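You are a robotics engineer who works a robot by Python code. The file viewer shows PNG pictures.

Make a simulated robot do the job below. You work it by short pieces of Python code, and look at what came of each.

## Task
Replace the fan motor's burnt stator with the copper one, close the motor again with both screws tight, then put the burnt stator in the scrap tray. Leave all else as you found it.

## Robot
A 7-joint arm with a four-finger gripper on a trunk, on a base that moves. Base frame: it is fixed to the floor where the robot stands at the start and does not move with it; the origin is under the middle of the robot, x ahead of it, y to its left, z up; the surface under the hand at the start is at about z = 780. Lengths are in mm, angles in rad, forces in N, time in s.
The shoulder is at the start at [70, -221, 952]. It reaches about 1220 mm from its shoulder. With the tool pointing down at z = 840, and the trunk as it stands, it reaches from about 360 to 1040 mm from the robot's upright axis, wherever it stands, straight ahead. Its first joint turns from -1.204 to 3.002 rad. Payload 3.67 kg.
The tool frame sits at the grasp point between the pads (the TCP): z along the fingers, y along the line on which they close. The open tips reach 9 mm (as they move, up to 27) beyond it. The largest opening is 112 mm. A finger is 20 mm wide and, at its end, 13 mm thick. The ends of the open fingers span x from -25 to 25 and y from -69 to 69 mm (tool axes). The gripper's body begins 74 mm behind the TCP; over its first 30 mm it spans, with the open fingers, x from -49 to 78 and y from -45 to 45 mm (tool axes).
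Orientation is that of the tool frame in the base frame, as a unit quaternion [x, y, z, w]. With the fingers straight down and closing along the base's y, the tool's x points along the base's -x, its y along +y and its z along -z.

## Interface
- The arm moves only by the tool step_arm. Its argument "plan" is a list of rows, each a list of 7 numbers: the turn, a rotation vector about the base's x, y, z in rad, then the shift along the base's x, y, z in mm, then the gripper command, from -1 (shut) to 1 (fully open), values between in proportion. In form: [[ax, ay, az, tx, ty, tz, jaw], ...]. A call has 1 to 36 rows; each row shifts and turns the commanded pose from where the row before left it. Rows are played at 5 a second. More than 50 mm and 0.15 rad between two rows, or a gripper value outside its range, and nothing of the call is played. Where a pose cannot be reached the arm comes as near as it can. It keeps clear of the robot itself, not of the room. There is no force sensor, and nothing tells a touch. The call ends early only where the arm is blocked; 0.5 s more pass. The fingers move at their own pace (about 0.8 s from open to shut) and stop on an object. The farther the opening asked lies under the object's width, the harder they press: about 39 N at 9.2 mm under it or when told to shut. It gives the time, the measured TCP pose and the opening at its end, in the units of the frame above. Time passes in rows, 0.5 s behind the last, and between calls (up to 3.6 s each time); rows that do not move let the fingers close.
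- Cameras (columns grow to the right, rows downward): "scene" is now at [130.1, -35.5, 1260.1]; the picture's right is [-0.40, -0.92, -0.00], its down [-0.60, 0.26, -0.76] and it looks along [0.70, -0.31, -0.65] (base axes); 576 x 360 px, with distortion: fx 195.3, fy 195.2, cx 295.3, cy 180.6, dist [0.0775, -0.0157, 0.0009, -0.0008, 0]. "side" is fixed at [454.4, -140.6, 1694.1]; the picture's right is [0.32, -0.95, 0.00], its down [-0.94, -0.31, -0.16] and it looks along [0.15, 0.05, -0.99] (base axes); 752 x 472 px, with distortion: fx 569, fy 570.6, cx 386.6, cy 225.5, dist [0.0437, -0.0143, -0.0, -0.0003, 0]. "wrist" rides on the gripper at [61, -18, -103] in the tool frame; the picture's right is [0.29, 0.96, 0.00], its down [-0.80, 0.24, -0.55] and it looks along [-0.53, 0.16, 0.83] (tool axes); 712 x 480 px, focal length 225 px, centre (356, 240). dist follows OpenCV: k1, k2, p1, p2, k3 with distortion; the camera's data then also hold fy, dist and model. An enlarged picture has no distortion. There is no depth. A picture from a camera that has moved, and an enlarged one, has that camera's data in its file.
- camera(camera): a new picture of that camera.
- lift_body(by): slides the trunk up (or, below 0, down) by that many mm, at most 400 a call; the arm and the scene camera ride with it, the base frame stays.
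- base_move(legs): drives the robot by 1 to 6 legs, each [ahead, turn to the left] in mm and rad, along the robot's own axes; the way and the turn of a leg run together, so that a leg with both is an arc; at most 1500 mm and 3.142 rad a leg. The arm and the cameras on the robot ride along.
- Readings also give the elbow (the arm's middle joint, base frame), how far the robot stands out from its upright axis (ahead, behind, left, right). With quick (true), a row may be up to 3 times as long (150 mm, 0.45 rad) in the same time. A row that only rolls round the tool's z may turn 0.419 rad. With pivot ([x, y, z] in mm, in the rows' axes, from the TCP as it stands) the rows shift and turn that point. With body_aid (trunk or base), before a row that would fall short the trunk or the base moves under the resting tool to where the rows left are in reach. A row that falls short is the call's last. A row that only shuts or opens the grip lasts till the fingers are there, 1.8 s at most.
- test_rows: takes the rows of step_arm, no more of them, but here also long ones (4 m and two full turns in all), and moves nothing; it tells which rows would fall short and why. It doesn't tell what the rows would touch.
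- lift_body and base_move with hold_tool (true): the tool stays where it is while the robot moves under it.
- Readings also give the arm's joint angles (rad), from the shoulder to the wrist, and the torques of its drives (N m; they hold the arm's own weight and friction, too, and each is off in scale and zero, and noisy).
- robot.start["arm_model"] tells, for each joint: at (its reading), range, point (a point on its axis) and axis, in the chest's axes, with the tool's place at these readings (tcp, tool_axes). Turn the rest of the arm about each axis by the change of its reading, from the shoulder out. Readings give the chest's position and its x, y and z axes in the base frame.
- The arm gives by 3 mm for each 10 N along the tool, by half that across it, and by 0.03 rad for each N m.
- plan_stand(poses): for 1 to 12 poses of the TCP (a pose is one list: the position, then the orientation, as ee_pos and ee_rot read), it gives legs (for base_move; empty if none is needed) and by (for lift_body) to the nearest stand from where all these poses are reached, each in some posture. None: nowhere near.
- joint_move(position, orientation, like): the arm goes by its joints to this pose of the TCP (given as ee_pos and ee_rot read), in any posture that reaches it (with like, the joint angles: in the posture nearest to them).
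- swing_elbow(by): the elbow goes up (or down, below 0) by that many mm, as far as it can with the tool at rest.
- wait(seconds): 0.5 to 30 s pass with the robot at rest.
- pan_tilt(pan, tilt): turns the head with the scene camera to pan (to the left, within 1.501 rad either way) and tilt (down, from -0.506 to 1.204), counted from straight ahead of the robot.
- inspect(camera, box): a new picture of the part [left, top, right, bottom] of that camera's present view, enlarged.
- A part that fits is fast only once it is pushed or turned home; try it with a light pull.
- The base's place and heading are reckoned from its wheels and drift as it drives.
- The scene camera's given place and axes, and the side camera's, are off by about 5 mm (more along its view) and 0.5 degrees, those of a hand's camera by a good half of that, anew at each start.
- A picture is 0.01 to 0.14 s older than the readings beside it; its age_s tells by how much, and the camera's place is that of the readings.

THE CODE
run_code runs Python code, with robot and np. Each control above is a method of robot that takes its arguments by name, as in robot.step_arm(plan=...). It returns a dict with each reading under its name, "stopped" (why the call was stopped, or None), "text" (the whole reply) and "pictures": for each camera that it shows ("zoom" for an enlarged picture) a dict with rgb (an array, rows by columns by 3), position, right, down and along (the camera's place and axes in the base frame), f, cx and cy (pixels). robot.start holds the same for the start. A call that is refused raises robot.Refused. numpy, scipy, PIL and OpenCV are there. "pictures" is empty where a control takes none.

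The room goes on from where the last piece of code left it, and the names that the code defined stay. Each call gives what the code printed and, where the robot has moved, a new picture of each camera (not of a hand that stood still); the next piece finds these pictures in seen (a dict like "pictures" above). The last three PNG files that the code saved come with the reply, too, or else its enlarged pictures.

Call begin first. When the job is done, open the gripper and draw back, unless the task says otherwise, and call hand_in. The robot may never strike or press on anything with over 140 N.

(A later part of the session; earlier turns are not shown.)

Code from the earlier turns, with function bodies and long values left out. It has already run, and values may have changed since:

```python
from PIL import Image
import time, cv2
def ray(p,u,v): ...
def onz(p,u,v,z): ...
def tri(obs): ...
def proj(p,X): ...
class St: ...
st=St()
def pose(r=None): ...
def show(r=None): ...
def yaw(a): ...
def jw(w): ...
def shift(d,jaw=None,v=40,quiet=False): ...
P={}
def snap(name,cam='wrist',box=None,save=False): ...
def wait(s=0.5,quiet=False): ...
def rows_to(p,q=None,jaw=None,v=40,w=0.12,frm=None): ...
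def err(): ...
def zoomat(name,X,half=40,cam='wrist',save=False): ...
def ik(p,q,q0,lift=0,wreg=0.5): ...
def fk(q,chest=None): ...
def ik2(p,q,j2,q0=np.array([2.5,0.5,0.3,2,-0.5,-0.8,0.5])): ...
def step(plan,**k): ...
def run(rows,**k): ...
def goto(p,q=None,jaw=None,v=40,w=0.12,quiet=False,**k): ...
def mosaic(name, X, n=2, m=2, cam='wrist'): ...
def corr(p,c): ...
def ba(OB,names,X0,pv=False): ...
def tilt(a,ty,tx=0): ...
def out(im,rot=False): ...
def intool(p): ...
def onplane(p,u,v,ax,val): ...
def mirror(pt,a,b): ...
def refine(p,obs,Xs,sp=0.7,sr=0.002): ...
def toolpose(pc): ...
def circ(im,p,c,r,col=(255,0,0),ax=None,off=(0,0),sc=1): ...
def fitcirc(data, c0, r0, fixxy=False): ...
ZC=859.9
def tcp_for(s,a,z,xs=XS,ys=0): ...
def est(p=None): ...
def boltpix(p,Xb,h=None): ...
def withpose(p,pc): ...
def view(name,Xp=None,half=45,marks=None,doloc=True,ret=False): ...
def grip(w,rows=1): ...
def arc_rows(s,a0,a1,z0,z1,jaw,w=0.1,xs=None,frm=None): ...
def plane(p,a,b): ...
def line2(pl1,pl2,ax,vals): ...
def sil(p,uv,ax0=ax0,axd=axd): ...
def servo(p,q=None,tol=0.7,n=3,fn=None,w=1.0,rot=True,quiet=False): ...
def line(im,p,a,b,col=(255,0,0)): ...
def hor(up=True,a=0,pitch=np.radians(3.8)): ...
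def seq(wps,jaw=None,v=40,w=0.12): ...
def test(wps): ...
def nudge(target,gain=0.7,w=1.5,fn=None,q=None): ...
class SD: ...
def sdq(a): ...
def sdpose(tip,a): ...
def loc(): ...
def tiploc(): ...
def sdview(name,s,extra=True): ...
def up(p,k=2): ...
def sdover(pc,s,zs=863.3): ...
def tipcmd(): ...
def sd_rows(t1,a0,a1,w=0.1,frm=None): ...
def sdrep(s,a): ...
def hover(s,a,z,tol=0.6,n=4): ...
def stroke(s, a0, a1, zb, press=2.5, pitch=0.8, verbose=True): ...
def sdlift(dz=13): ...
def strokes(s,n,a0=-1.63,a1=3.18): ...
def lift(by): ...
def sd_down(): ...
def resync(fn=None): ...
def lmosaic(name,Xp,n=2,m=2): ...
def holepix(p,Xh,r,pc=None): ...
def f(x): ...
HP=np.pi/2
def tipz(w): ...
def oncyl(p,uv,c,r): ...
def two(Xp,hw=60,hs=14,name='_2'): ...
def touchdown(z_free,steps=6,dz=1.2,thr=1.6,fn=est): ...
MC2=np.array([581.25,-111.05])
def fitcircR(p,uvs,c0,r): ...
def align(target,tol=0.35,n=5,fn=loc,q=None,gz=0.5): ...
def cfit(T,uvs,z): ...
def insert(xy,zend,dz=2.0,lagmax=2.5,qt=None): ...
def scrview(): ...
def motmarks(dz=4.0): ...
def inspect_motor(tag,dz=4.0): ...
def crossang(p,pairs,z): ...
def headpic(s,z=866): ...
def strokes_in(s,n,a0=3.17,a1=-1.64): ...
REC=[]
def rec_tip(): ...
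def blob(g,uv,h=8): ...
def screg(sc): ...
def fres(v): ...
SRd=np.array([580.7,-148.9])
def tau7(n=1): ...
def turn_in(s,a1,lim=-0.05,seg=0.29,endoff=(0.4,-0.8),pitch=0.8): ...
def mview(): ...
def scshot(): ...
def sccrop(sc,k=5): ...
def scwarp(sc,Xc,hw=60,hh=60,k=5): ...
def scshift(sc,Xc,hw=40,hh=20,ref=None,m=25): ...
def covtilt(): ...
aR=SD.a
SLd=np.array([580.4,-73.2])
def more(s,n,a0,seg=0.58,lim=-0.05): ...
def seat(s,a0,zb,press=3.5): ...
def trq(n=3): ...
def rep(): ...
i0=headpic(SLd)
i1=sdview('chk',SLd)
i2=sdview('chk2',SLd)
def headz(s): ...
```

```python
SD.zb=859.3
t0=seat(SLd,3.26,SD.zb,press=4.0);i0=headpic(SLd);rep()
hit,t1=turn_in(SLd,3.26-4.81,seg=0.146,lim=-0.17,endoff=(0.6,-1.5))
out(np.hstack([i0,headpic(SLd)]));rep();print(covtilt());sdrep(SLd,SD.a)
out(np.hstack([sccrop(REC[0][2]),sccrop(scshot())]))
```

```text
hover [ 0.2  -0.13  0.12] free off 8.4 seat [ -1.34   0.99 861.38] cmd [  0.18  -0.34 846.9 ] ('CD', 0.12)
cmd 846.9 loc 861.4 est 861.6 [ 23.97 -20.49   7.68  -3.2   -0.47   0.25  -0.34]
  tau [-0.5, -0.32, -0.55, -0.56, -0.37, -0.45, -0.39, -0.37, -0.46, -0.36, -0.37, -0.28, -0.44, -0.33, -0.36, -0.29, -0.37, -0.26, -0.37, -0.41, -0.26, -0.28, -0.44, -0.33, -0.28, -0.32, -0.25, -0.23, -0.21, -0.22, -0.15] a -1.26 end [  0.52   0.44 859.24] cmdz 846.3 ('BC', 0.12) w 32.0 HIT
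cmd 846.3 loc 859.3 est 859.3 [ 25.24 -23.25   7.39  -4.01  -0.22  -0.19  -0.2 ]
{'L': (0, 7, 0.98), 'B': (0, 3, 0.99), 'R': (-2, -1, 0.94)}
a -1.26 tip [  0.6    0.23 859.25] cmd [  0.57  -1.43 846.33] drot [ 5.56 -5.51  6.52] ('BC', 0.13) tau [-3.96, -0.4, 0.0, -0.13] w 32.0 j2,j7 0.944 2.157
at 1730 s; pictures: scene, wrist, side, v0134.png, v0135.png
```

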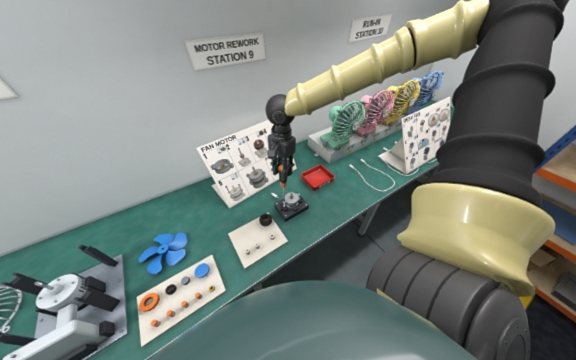

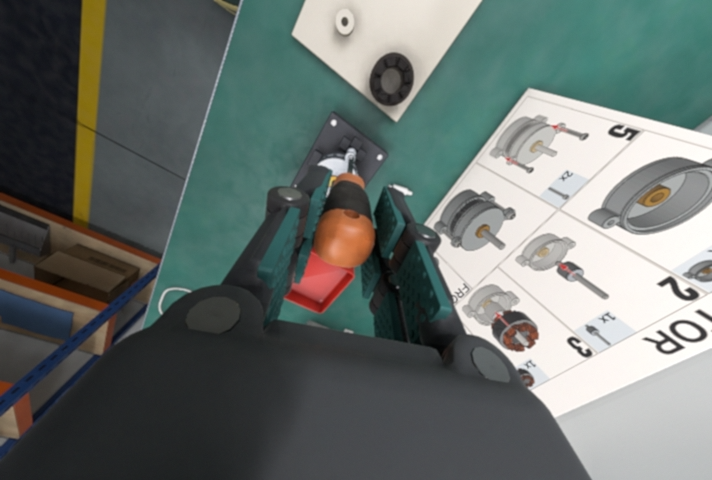

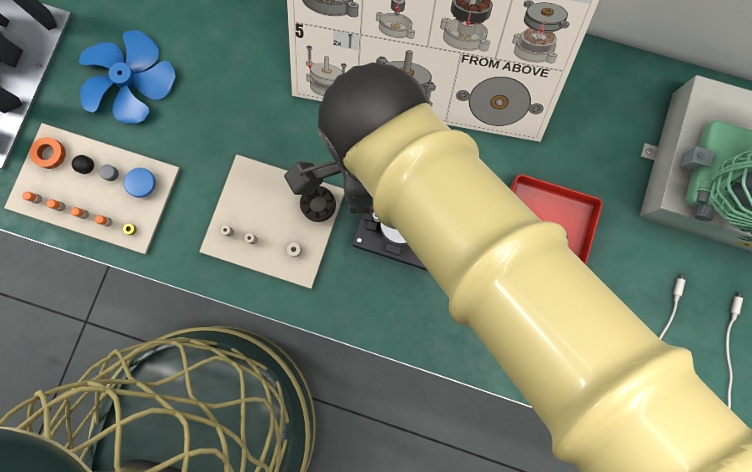

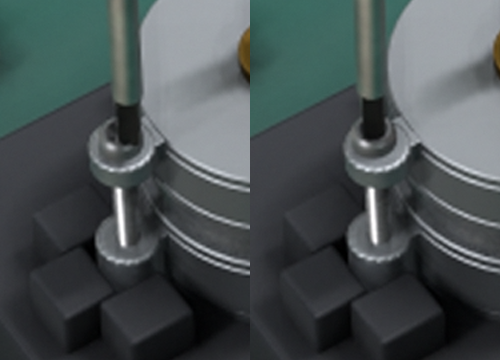

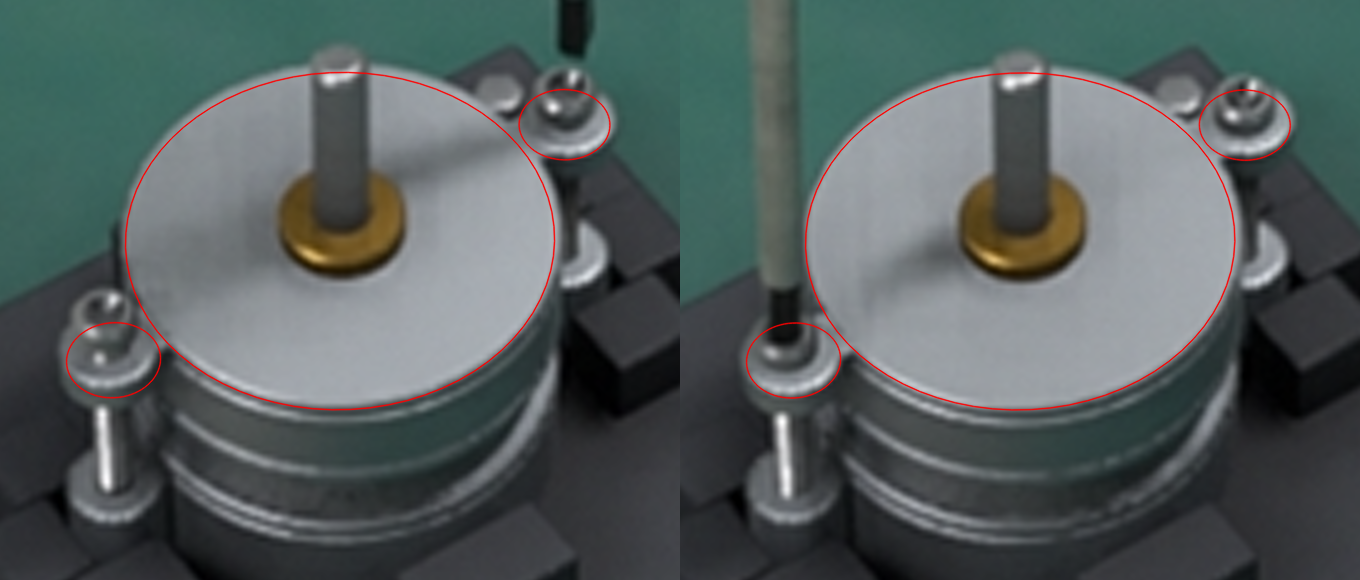

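```python
run(sd_rows(tipcmd(),SD.a,SD.a+0.08,0.1));SD.a+=0.08;aL=SD.a
print(tau7(3))
sdlift(16);wait(1,True);print(covtilt())
def headz2(s):
    sc=zoomat('_s',np.r_[s,850],10,'scene');u=up(sc,3);c=proj(u,np.r_[s,850]).astype(int)+[-10,-80]
    return u['rgb'][c[1]-380:c[1]+380,c[0]-330:c[0]+330]
out(np.hstack([headz2(SLd+[-8,-10]),headz2(SRd+[-8,10])]))
shift([0,0,45],v=6,quiet=True)
run(sd_rows(np.r_[SRd,tipcmd()[2]],SD.a,aR+HP,0.12));SD.a=aR+HP
resync();SD.off={}
d=hover(SRd,SD.a,875);print(d,covtilt())
out(np.hstack([sccrop(REC[0][2]),sccrop(scshot())]))
i2=sdview('chk2',SRd);out(sdover(P['chk2'],SRd,860))
```

```text
-0.31333333333333335
{'L': (4, 10, 0.98), 'B': (2, 4, 0.99), 'R': (-1, -1, 0.94)}
resync [-1.54 -0.32  9.11]
[-0.33 -0.06 -0.15] {'L': (4, 9, 0.98), 'B': (3, 4, 0.99), 'R': (-1, -1, 0.94)}
at 1751 s; pictures: scene, wrist, side, v0136.png, v0137.png, v0138.png
```

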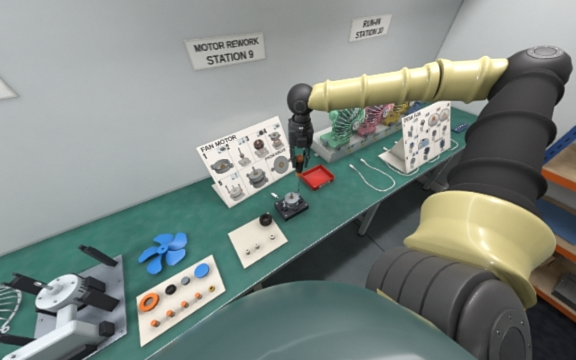

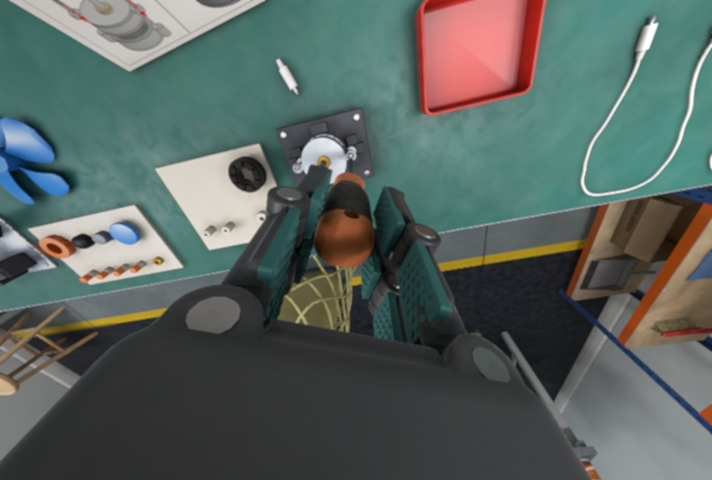

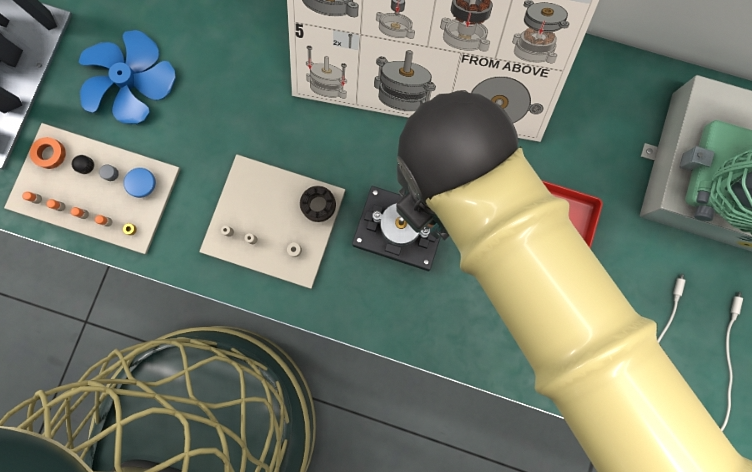

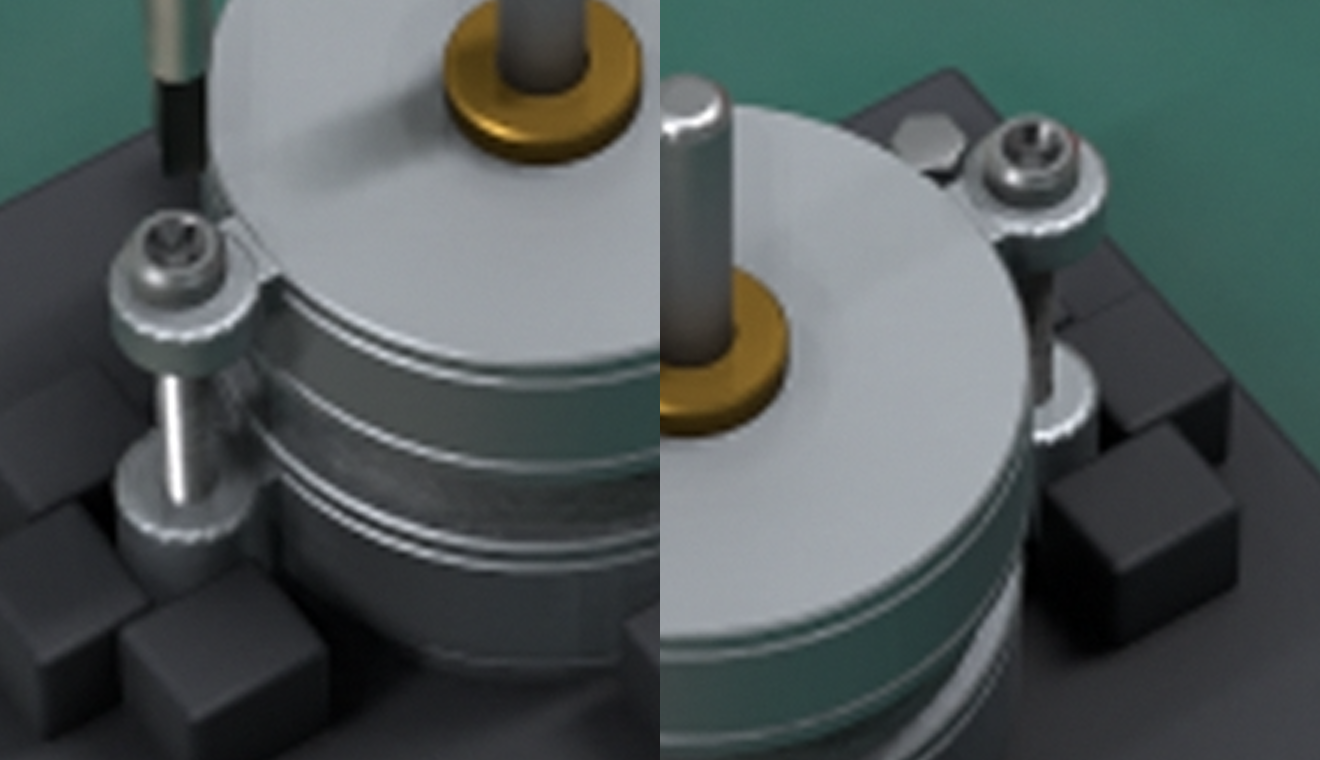

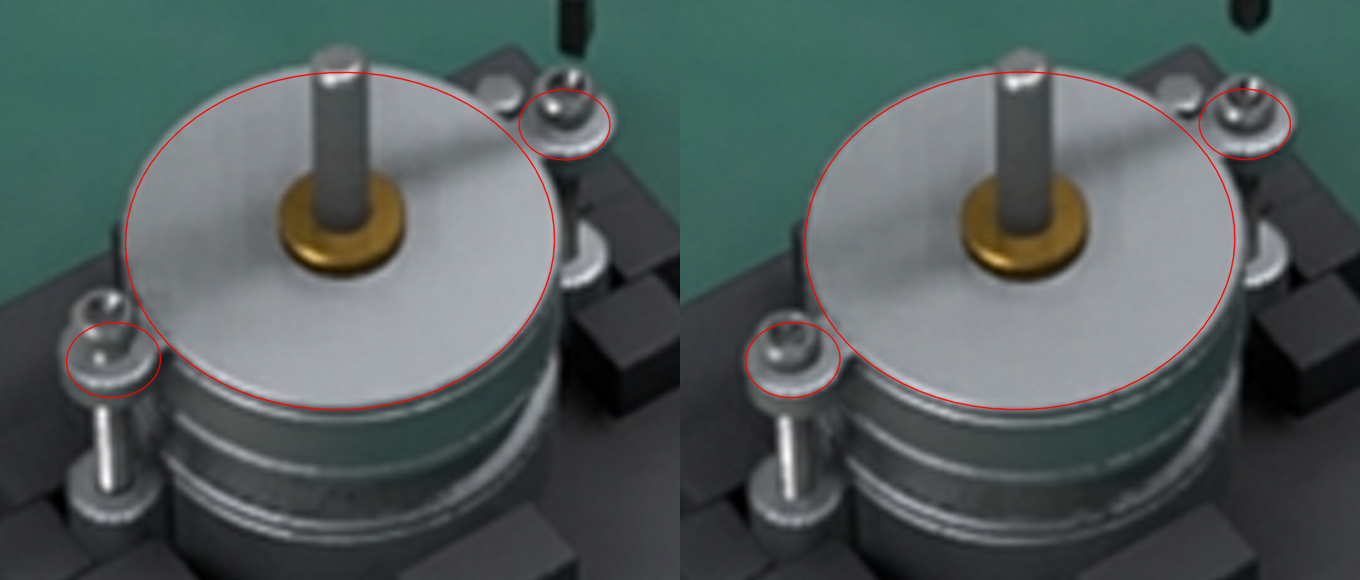

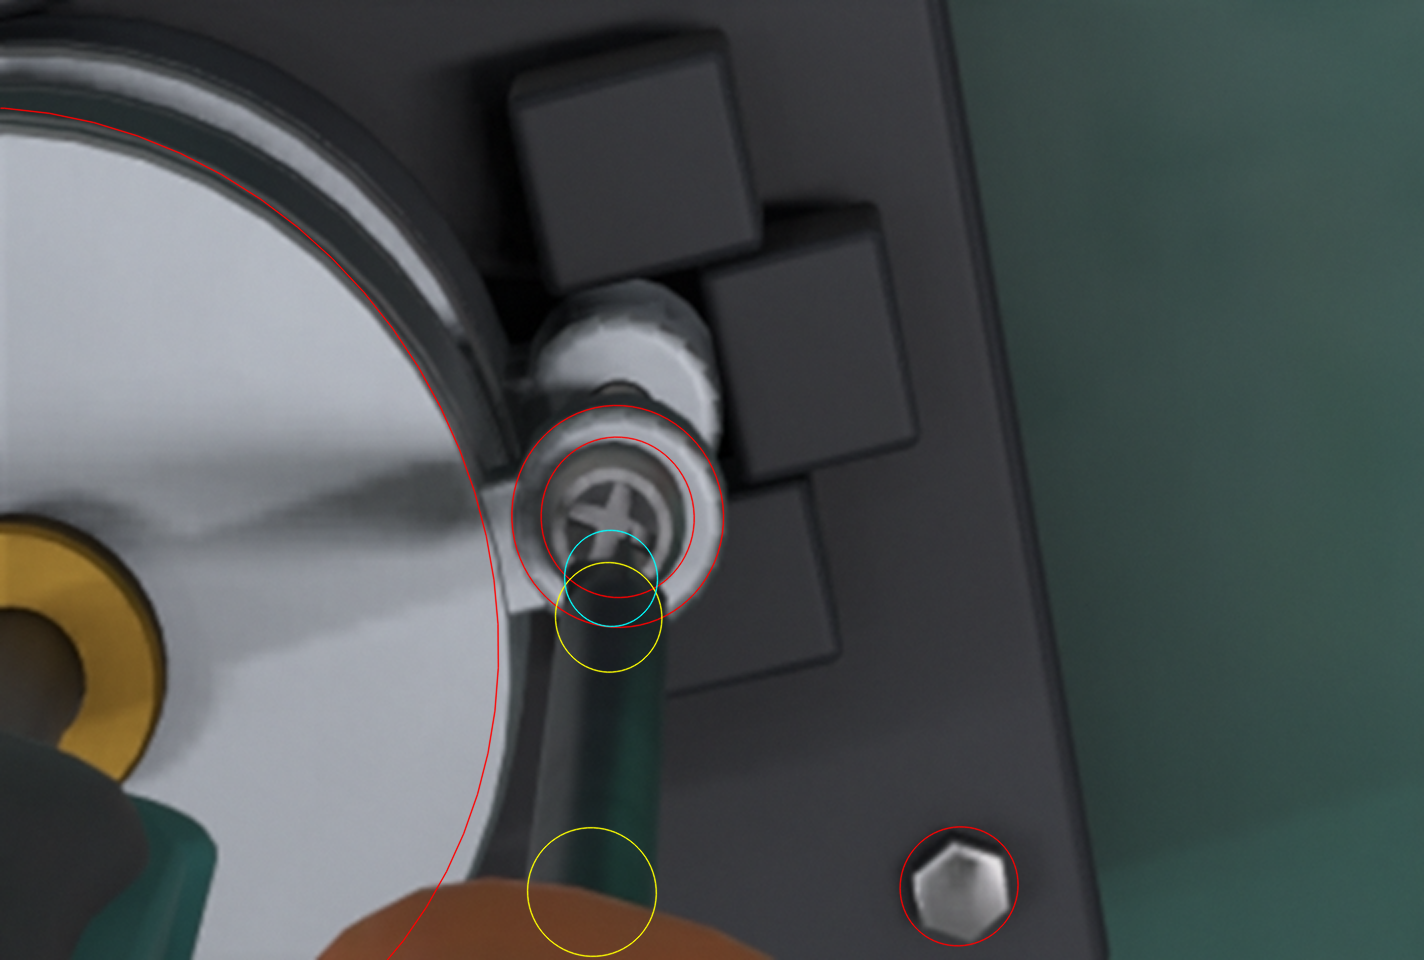

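```python
shift([0,0,40],v=6,quiet=True)
run(sd_rows(np.r_[MC2+[-35,0],915],SD.a,2.85,0.04));SD.a=2.85
wait(1,True);e,q,k,m=loc();print(k,m)
def lugtop(s,name):
    p=zoomat(name,np.r_[s,862],20);pc=up(withpose(p,st.pc),2);P[name]=pc;im=pc['rgb'].copy()
    circ(im,pc,np.r_[s,ZC],6.5);circ(im,pc,np.r_[s,864.5],3.5,(255,255,0));circ(im,pc,np.r_[MC2,ZC],30.2)
    c=proj(pc,np.r_[s,861]).astype(int);print('view dir',(np.r_[s,861]-pc['position'])/np.linalg.norm(np.r_[s,861]-pc['position']))
    return cv2.resize(im[c[1]-220:c[1]+180,c[0]-200:c[0]+200],None,fx=1.6,fy=1.6,interpolation=cv2.INTER_CUBIC)
out(np.hstack([lugtop(SLd,'lt0'),lugtop(SRd,'rt0')]))
```

```text
ABCD 0.25
view dir [-0.08  0.12 -0.99]
view dir [-0.08 -0.1  -0.99]
at 1756 s; pictures: scene, wrist, side, v0139.png
```

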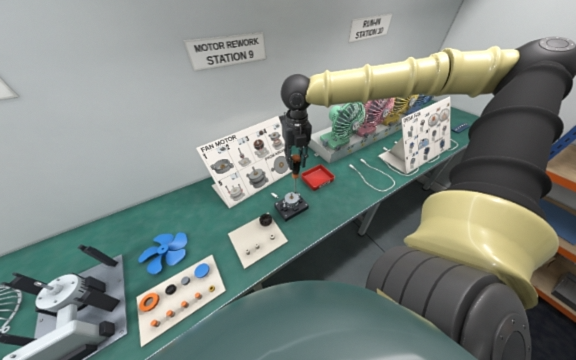

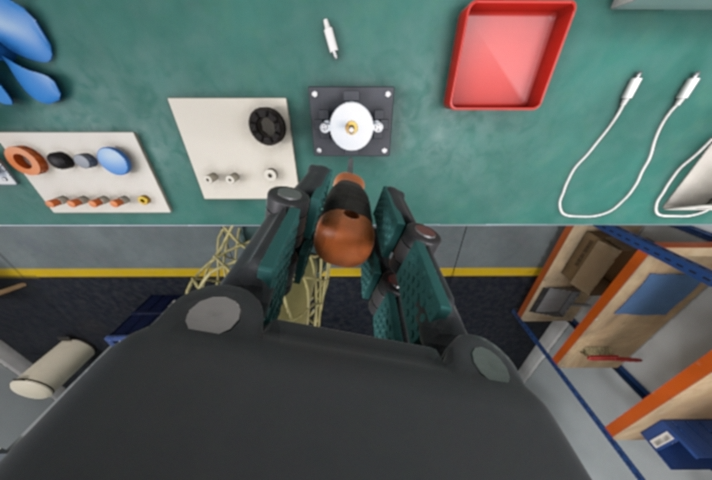

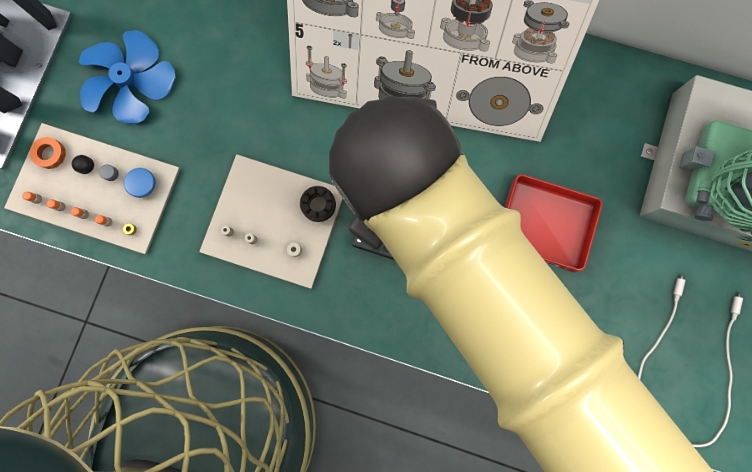

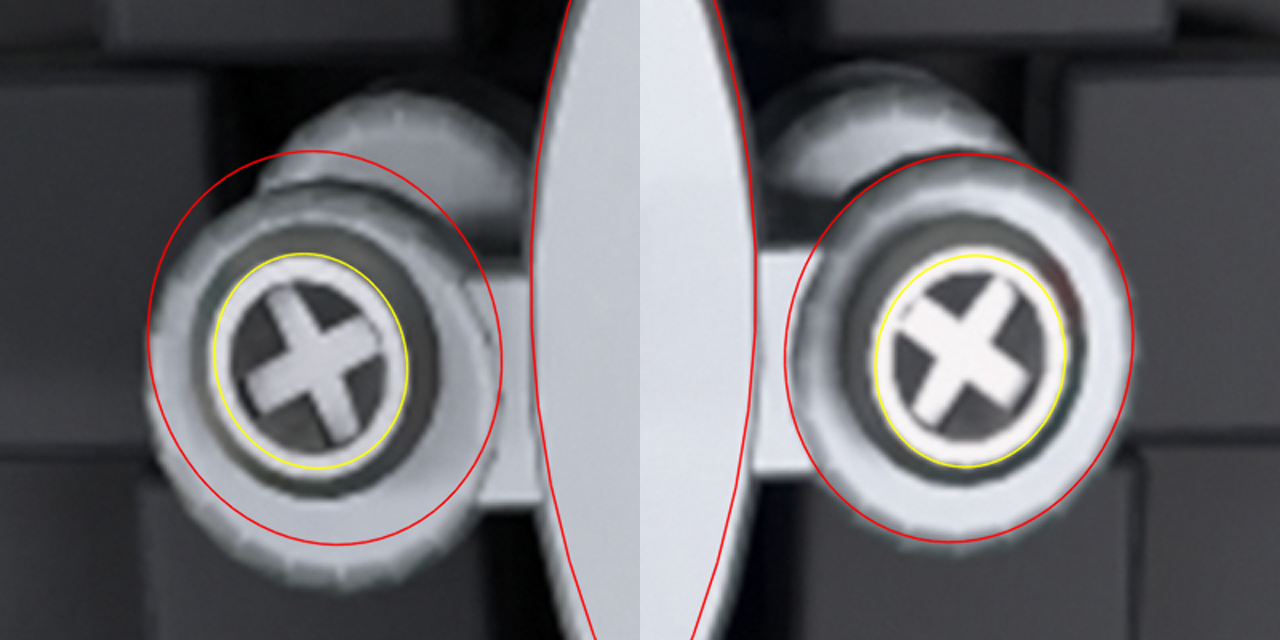

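```python
def turn_log(s,n,da=0.146,lim=0.1,k=2,pitch=0.8,lat=None):
    hit=False;L=[]
    for i in range(n):
        tc=tipcmd();tc[2]-=pitch*da/2/np.pi
        if lat is not None: tc[:2]+=np.array(lat)/n
        run(sd_rows(tc,SD.a,SD.a-da,0.146));SD.a-=da
        v=tau7(k)
        if v>lim: v=(v+tau7(4)*2)/3
        e,q=est()[:2];lag=(q*sdq(SD.a).inv()).as_rotvec()[2];L.append('%.2f:%.2f(%d)'%(SD.a,v,lag*1000))
        if v>lim: hit=True;break
    print(' '.join(L),'HIT' if hit else '');return hit
SRd=np.array([580.85,-148.75])
run(sd_rows(np.r_[SRd,915],SD.a,aR+HP,0.04));SD.a=aR+HP
t0=seat(SRd,SD.a,859.3,press=4.2);i0=headpic(SRd);rep()
hit=turn_log(SRd,22,lim=-0.15,k=2,lat=(0,-1.0))
sdrep(SRd,SD.a);print(covtilt())
out(np.hstack([i0,headpic(SRd)]))
out(np.hstack([sccrop(REC[0][2]),sccrop(scshot())]))
```

```text
hover [-0.03  0.02  0.3 ] free off -1.4 seat [ -0.67   0.46 858.99] cmd [ -1.85  -0.15 856.55] ('ACD', 0.18)
cmd 856.5 loc 859.0 est 859.3 [ 23.24 -25.25   9.52  -3.33  -0.44   0.08  -0.42]
2.49:-0.34(8) 2.35:-0.32(4) 2.20:-0.34(9) 2.06:-0.41(8) 1.91:-0.27(6) 1.76:-0.34(5) 1.62:-0.31(5) 1.47:-0.33(6) 1.33:-0.23(6) 1.18:-0.40(7) 1.03:-0.33(6) 0.89:-0.27(8) 0.74:-0.24(9) 0.60:-0.37(6) 0.45:-0.23(8) 0.30:-0.27(5) 0.16:-0.19(7) 0.01:-0.28(10) -0.13:-0.27(10) -0.28:-0.21(9) -0.43:-0.16(16) -0.57:-0.20(11) 
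a -0.57 tip [ -1.05   0.89 858.6 ] cmd [ -1.85  -1.15 856.14] drot [ 3.72 -0.67 11.51] ('ABC', 0.16) tau [-3.8, -0.08, 0.17, -0.16] w 32.0 j2,j7 1.176 1.367
{'L': (1, 2, 0.99), 'B': (4, 3, 0.99), 'R': (3, 3, 0.97)}
at 1794 s; pictures: scene, wrist, side, v0140.png, v0141.png
```

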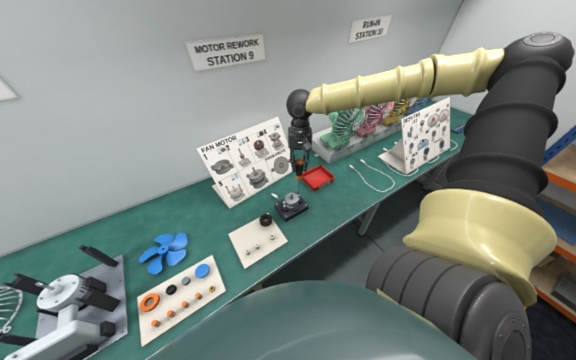

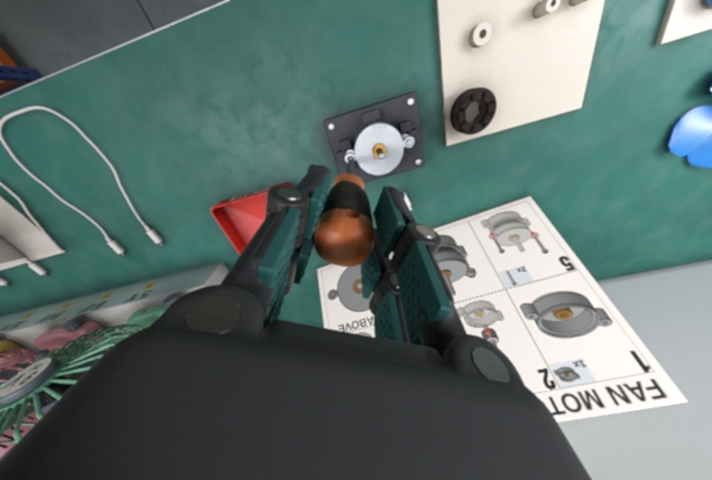

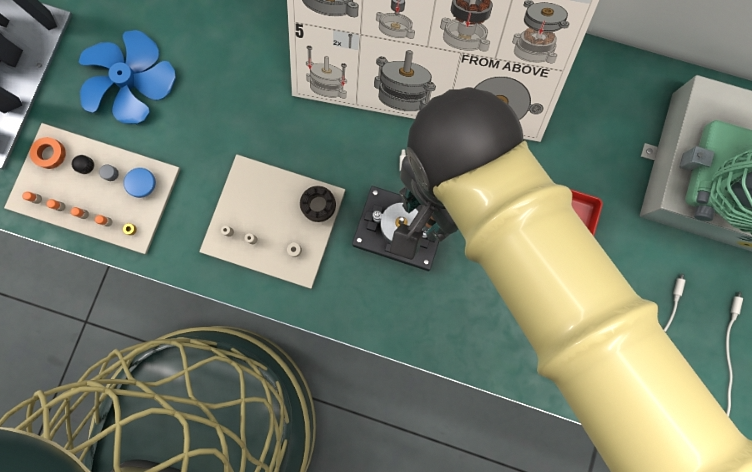

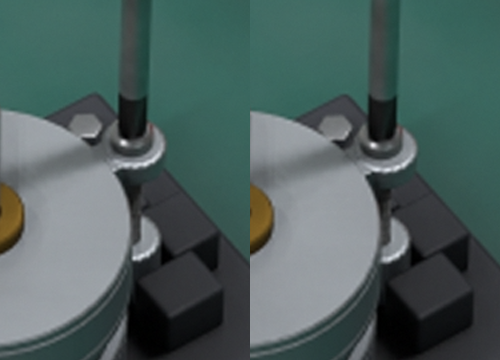

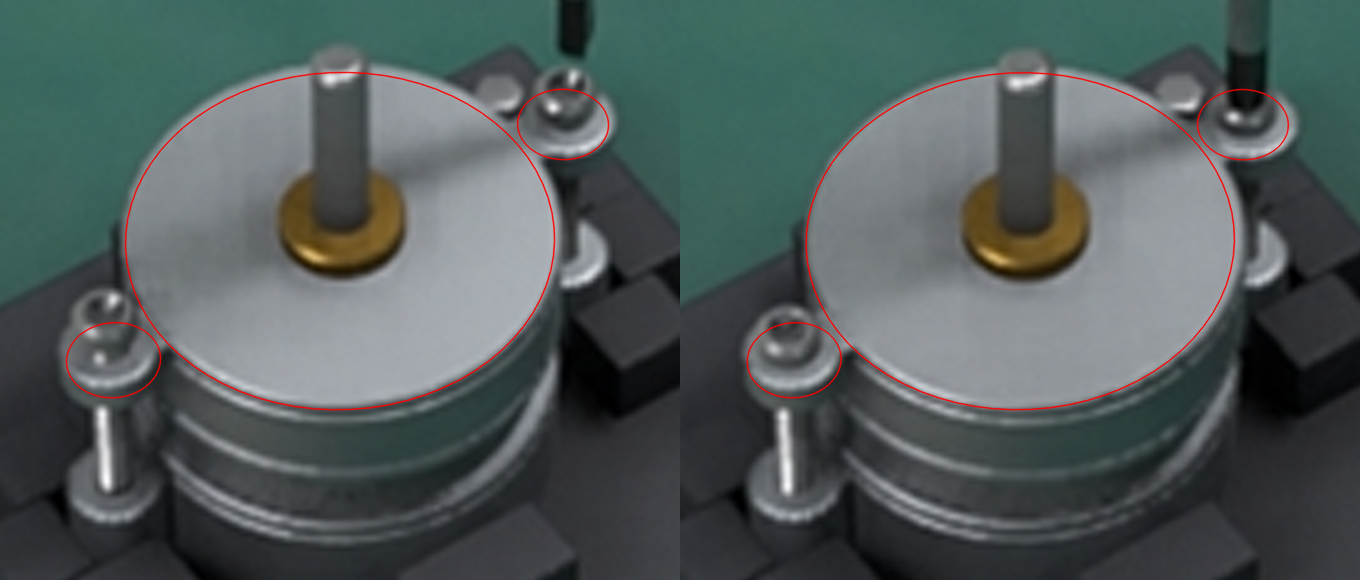

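```python
hit=turn_log(SRd,10,da=0.11,lim=0.05,k=3,lat=(0.5,-0.5))
sdrep(SRd,SD.a);print(covtilt())
out(sdview('chk',SRd))
```

```text
-0.68:-0.19(13) -0.79:-0.09(13) -0.90:-0.11(13) -1.01:-0.17(12) -1.12:-0.17(14) -1.23:-0.19(15) -1.34:-0.14(11) -1.45:-0.10(14) -1.56:-0.07(10) -1.67:-0.12(14) 
a -1.67 tip [  0.29   0.11 858.36] cmd [ -1.35  -1.65 856.  ] drot [ 4.43 -4.05 14.88] ('ABCD', 0.13) tau [-3.62, -0.09, -0.08, -0.16] w 32.0 j2,j7 1.169 2.452
{'L': (1, 2, 0.98), 'B': (4, 2, 0.99), 'R': (3, 2, 0.97)}
at 1809 s; pictures: scene, wrist, side, v0142.png
```

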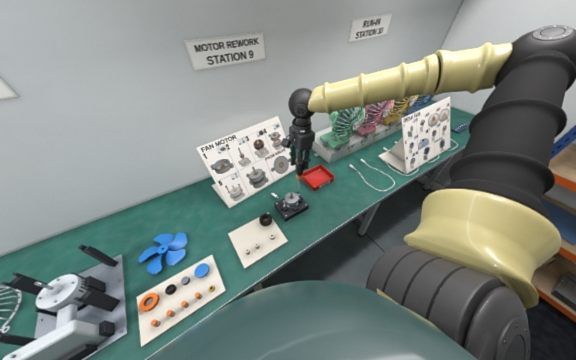

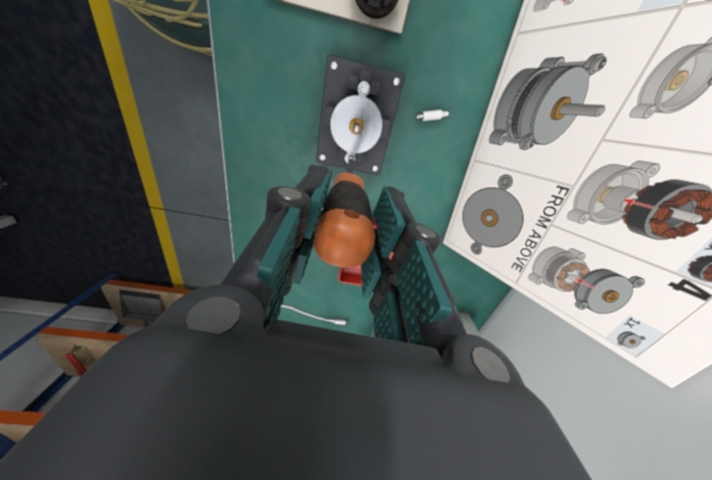

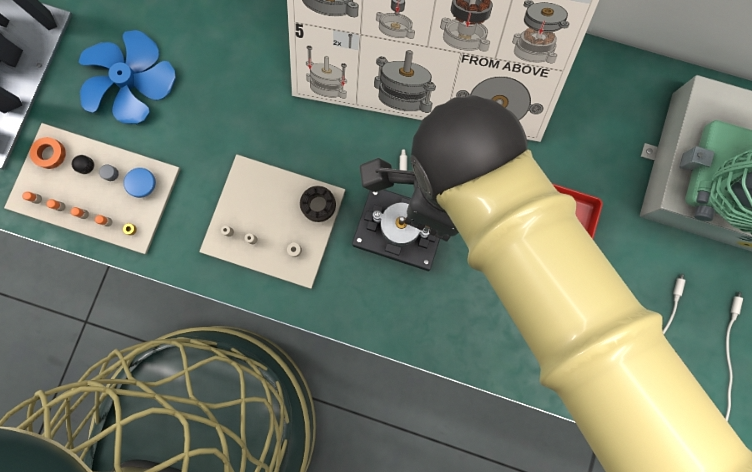

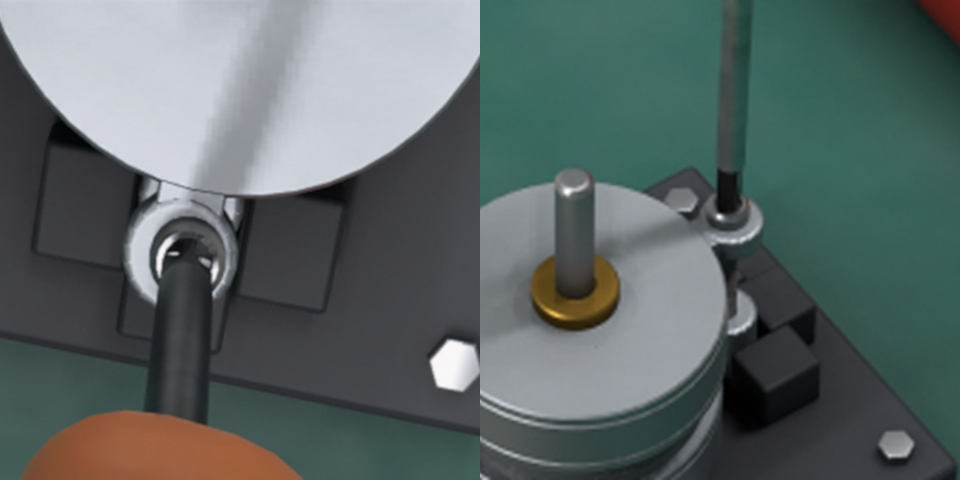

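```python
run(sd_rows(tipcmd(),SD.a,SD.a+0.1,0.1));SD.a+=0.1;aR=SD.a
print(tau7(3));sdlift(16)
import os,glob
fs=sorted(glob.glob('v0*.png'));print(len(fs),os.getcwd())
print([(f[2:5],Image.open(f).size) for f in fs[:80]])
for k in P:
    p=P[k]
    if 'position' in p: print(k,p['rgb'].shape[:2],round(p['f']),np.round(p['position']),np.round(p['along'],2))
```

```text
-0.37666666666666665
142 /workdir/runs/start0
[('001', (1400, 960)), ('002', (712, 480)), ('003', (576, 358)), ('004', (712, 480)), ('005', (576, 358)), ('006', (712, 480)), ('007', (576, 358)), ('008', (712, 480)), ('009', (712, 480)), ('010', (576, 358)), ('011', (712, 480)), ('012', (576, 358)), ('013', (712, 480)), ('014', (712, 480)), ('015', (1424, 1440)), ('016', (1424, 1440)), ('017', (1424, 480)), ('018', (712, 480)), ('019', (1424, 960)), ('020', (712, 480)), ('021', (712, 480)), ('022', (712, 480)), ('023', (712, 480)), ('024', (712, 480)), ('025', (712, 480)), ('026', (712, 480)), ('027', (1424, 1440)), ('028', (712, 480)), ('029', (712, 960)), ('030', (712, 480)), ('031', (752, 472)), ('032', (752, 472)), ('033', (712, 960)), ('034', (576, 358)), ('035', (752, 472)), ('036', (1424, 1440)), ('037', (712, 960)), ('038', (752, 472)), ('039', (1850, 480)), ('040', (1110, 480)), ('041', (712, 480)), ('042', (576, 358)), ('043', (712, 480)), ('044', (576, 358)), ('045', (960, 480)), ('046', (800, 800)), ('047', (1920, 960)), ('048', (960, 1440)), ('049', (960, 480)), ('050', (960, 480)), ('051', (1000, 360)), ('052', (500, 360)), ('053', (960, 960)), ('054', (750, 360)), ('055', (1000, 360)), ('056', (250, 360)), ('057', (864, 537)), ('058', (712, 480)), ('059', (712, 480)), ('060', (1424, 480)), ('061', (752, 472)), ('062', (712, 480)), ('063', (1424, 960)), ('064', (1424, 960)), ('065', (1424, 960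)), ('066', (1480, 960)), ('067', (1480, 1440)), ('068', (1480, 960)), ('069', (1480, 960)), ('070', (1424, 960)), ('071', (1424, 960)), ('072', (1480, 960)), ('073', (1480, 1440)), ('074', (1480, 960)), ('075', (1424, 960)), ('076', (1424, 960)), ('077', (712, 480)), ('078', (1424, 480)), ('079', (1424, 960)), ('080', (1424, 960))]
a1 (480, 712) 225 [ 456. -607. 1058.] [ 0.53 -0.12 -0.84]
a1z (480, 712) 513 [ 456. -607. 1058.] [ 0.53 -0.12 -0.84]
a1t (480, 712) 1797 [ 456. -607. 1058.] [ 0.53 -0.12 -0.84]
_tmp (360, 576) 195 [ 111.  180. 1551.] [ 0.58 -0.39 -0.72]
m0 (480, 712) 770 [ 529. -134. 1054.] [ 0.53  0.16 -0.83]
left (360, 576) 195 [  95.   70. 1352.] [ 0.38  0.59 -0.72]
_t (480, 712) 1331 [ 467. -130.  980.] [ 0.82  0.16 -0.54]
c0 (960, 1424) 1331 [ 539. -133. 1033.] [ 0.53  0.16 -0.83]
c1 (960, 1424) 1331 [ 543.  -84. 1034.] [ 0.49 -0.27 -0.83]
c2 (960, 1424) 1331 [ 581.  -54. 1034.] [ 0.14 -0.53 -0.83]
c3 (960, 1424) 1331 [ 616.  -56. 1034.] [-0.18 -0.52 -0.84]
c4 (960, 1424) 1331 [ 567. -174. 1033.] [ 0.26  0.49 -0.83]
c5 (960, 1424) 1331 [ 616. -175. 1034.] [-0.18  0.53 -0.83]
c6 (960, 1424) 1331 [ 654. -143. 1034.] [-0.5   0.24 -0.83]
c7 (960, 1424) 1331 [ 660. -106. 1033.] [-0.55 -0.08 -0.83]
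c8 (960, 1424) 1331 [ 496. -135. 1028.] [ 0.53  0.16 -0.83]
c9 (960, 1424) 1331 [ 565. -133. 1067.] [ 0.53  0.16 -0.83]
c10 (960, 2136) 1331 [ 452. -129.  950.] [ 0.91  0.16 -0.39]
f20 (480, 712) 674 [ 537.  -40. 1033.] [ 0.54  0.16 -0.83]
f20s (358, 576) 1592 [ 116.  180. 1358.] [ 0.63 -0.4  -0.66]
g0 (480, 712) 1198 [ 533.  -90. 1003.] [ 0.53  0.16 -0.83]
_s (358, 576) 3247 [ 111.  180. 1551.] [ 0.58 -0.39 -0.72]
_f (480, 712) 225 [ 567.  -90. 1158.] [ 0.12 -0.52 -0.85]
_b (480, 712) 1344 [ 567.  -90. 1158.] [ 0.12 -0.52 -0.85]
_e (480, 712) 225 [ 567.  -90. 1158.] [ 0.12 -0.52 -0.85]
g1 (480, 712) 1198 [534. -90. 990.] [ 0.53  0.16 -0.83]
g2 (480, 712) 1348 [530. -87. 991.] [ 0.53  0.16 -0.83]
g3 (480, 712) 1344 [530. -87. 990.] [ 0.53  0.17 -0.83]
g4 (480, 712) 1348 [ 544. -109.  990.] [ 0.38  0.39 -0.84]
g5 (480, 712) 769 [ 517. -126. 1048.] [ 0.53  0.16 -0.83]
s0 (480, 712) 592 [ 429. -674. 1036.] [ 0.53  0.16 -0.83]
s0f (480, 712) 225 [ 429. -674. 1036.] [ 0.53  0.16 -0.83]
s0m (1440, 1424) 1331 [ 429. -674. 1036.] [ 0.53  0.16 -0.83]
s1f (480, 712) 225 [ 439. -702.  985.] [ 0.53  0.16 -0.83]
s1m (1440, 1424) 1331 [ 439. -702.  985.] [ 0.53  0.16 -0.83]
s1t (480, 712) 1344 [ 439. -702.  985.] [ 0.53  0.16 -0.83]
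s2m (960, 2848) 1331 [ 455. -587.  951.] [ 0.55 -0.43 -0.71]
s2n (960, 1424) 1331 [ 455. -587.  951.] [ 0.55 -0.43 -0.71]
h0 (480, 712) 538 [ 390. -702.  968.] [ 0.53  0.01 -0.85]
h1 (480, 712) 490 [ 392. -710.  922.] [ 0.53  0.02 -0.85]
h2 (480, 712) 489 [ 391. -711.  924.] [ 0.52  0.02 -0.85]
h3 (480, 712) 414 [ 394. -706.  946.] [ 0.52  0.02 -0.85]
e0 (960, 1424) 1331 [ 535. -125. 1044.] [ 0.52  0.17 -0.84]
h4 (480, 712) 414 [ 321. -440.  921.] [ 0.53  0.01 -0.85]
h5 (480, 712) 415 [ 321. -441.  920.] [ 0.53  0.01 -0.85]
h6 (480, 712) 414 [ 323. -441.  919.] [ 0.53  0.02 -0.85]
e1 (960, 1424) 1331 [ 464. -126.  979.] [ 0.82  0.17 -0.55]
e1t (480, 712) 1344 [ 389. -459.  994.] [ 0.53  0.16 -0.83]
e2 (960, 712) 1331 [ 203. -426.  873.] [ 0.8  -0.16 -0.58]
h7 (480, 712) 599 [ 252. -412.  862.] [ 0.8  -0.26 -0.54]
h8 (960, 712) 1331 [ 255. -416.  891.] [ 0.8  -0.25 -0.55]
h9 (1440, 1424) 1331 [ 255. -415.  891.] [ 0.8  -0.25 -0.55]
h10 (960, 712) 1331 [ 255. -411.  882.] [ 0.8  -0.26 -0.54]
_ (480, 712) 674 [ 262. -413.  897.] [ 0.8  -0.26 -0.55]
t0 (480, 712) 1333 [ 497. -242. 1205.] [ 0.53  0.16 -0.83]
t1 (480, 712) 2665 [ 518. -170. 1204.] [ 0.53  0.16 -0.83]
u0 (480, 712) 2450 [ 519. -161. 1175.] [ 0.51  0.15 -0.84]
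u1 (480, 712) 2423 [ 518. -164. 1161.] [ 0.52  0.16 -0.84]
u2 (480, 712) 2450 [ 519. -164. 1158.] [ 0.52  0.16 -0.84]
u3 (480, 712) 2450 [ 518. -162. 1158.] [ 0.52  0.15 -0.84]
_u (480, 712) 2450 [ 517.  -89. 1158.] [ 0.51  0.17 -0.84]
sd_side1 (472, 752) 1591 [ 454. -141. 1694.] [ 0.15  0.05 -0.99]
m1 (480, 712) 898 [ 516. -127. 1046.] [ 0.53  0.16 -0.83]
k0 (960, 1424) 1331 [ 498.    6. 1037.] [ 0.53  0.16 -0.83]
k1 (960, 1424) 1331 [437.  97. 994.] [ 0.53  0.17 -0.83]
k2 (1440, 2136) 1331 [ 437.  167. 1005.] [ 0.53  0.16 -0.84]
k3 (1440, 2136) 1331 [507.  48. 986.] [-0.18  0.52 -0.83]
k4 (1440, 2136) 1331 [445. 126. 986.] [ 0.42 -0.36 -0.83]
m2 (960, 1424) 1331 [ 596. -174. 1010.] [-0.17  0.52 -0.84]
_2 (480, 712) 634 [ 594. -176.  984.] [-0.16  0.52 -0.84]
refcover (480, 712) 634 [ 598. -171. 1030.] [-0.16  0.53 -0.83]
b0 (960, 1424) 1331 [ 555. -128. 1041.] [ 0.53  0.17 -0.83]
b1 (960, 1424) 1331 [ 453. -127.  959.] [ 0.88  0.17 -0.44]
refst (480, 712) 634 [ 600. -171.  963.] [-0.16  0.53 -0.83]
n0 (960, 1424) 1331 [ 751.  272. 1032.] [ 0.34  0.44 -0.83]
n1 (960, 1424) 1331 [805. 278. 966.] [ 0.33  0.44 -0.84]
n2 (480, 712) 634 [807. 282. 926.] [ 0.33  0.44 -0.84]
n3 (480, 712) 634 [807. 280. 926.] [ 0.33  0.44 -0.84]
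n4 (960, 1424) 1331 [808. 282. 971.] [ 0.33  0.44 -0.84]
n5 (960, 1424) 1331 [ 596. -142. 1068.] [-0.17  0.52 -0.84]
d0 (960, 1424) 1331 [ 537. -127. 1042.] [ 0.52  0.17 -0.84]
d1 (960, 1424) 1331 [ 465. -125.  991.] [ 0.78  0.17 -0.61]
cv0 (960, 1424) 1331 [588.  65. 953.] [-0.16  0.53 -0.83]
cv1 (480, 712) 634 [589.  64. 921.] [-0.16  0.53 -0.83]
cv2 (960, 1424) 1331 [590.  65. 972.] [-0.16  0.53 -0.83]
_a (480, 712) 1925 [ 598. -172.  974.] [-0.16  0.53 -0.84]
chk (480, 712) 2450 [ 571.  -88. 1159.] [ 0.12 -0.51 -0.85]
hd (480, 712) 770 [ 641. -131. 1174.] [-0.52 -0.16 -0.84]
chk2 (480, 712) 2450 [ 640. -166. 1175.] [-0.52  0.1  -0.85]
lt0 (960, 1424) 5390 [ 610. -114. 1215.] [-0.52 -0.01 -0.85]
rt0 (960, 1424) 5330 [ 610. -114. 1215.] [-0.52 -0.01 -0.85]
at 1813 s; pictures: scene, wrist, side
```

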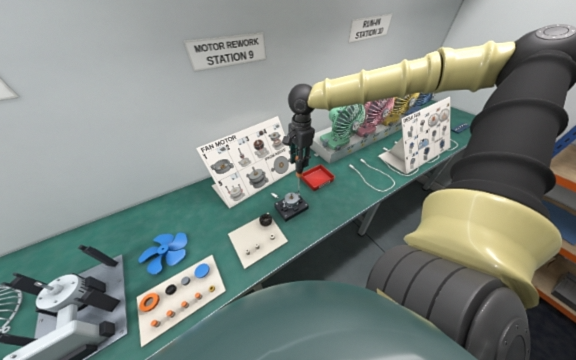

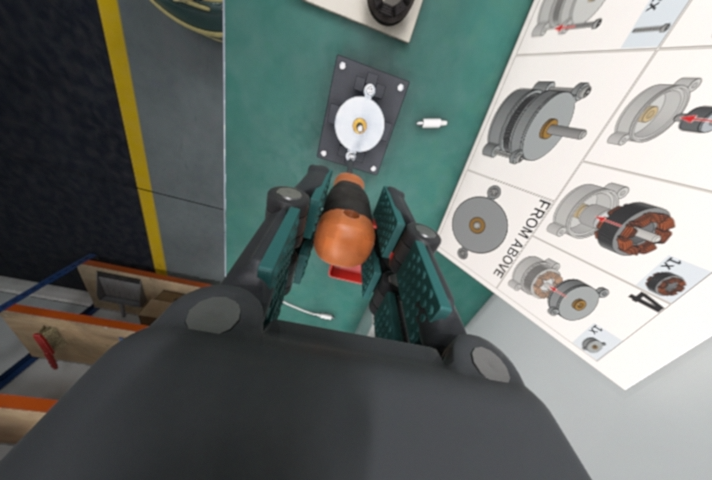

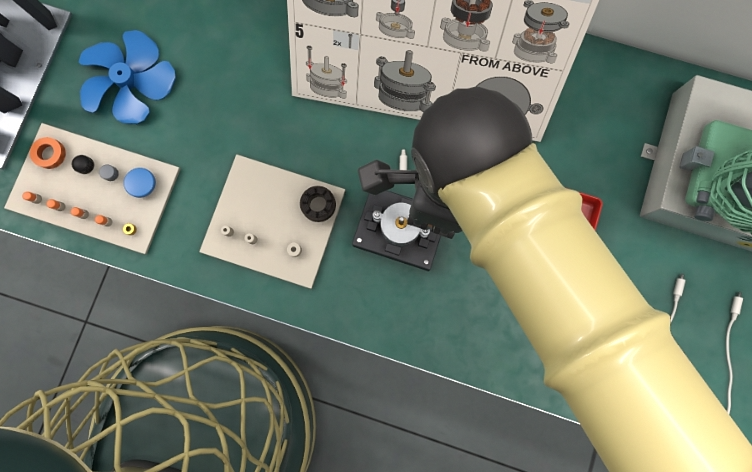

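```python
a45=np.array(Image.open('v0045.png'))[:,480:,:3];a48=np.array(Image.open('v0048.png'))[:,480:,:3]
now=sdview('chk',SRd)[:,480:]
out(np.hstack([a45,a48[:480],now]))
a53=np.array(Image.open('v0053.png'))[:,480:,:3];nowL=sdview('chk',SLd)[:,480:]
out(np.hstack([a53[:480],a53[480:],nowL]))
```

```text
at 1813 s; pictures: v0143.png, v0144.png
```

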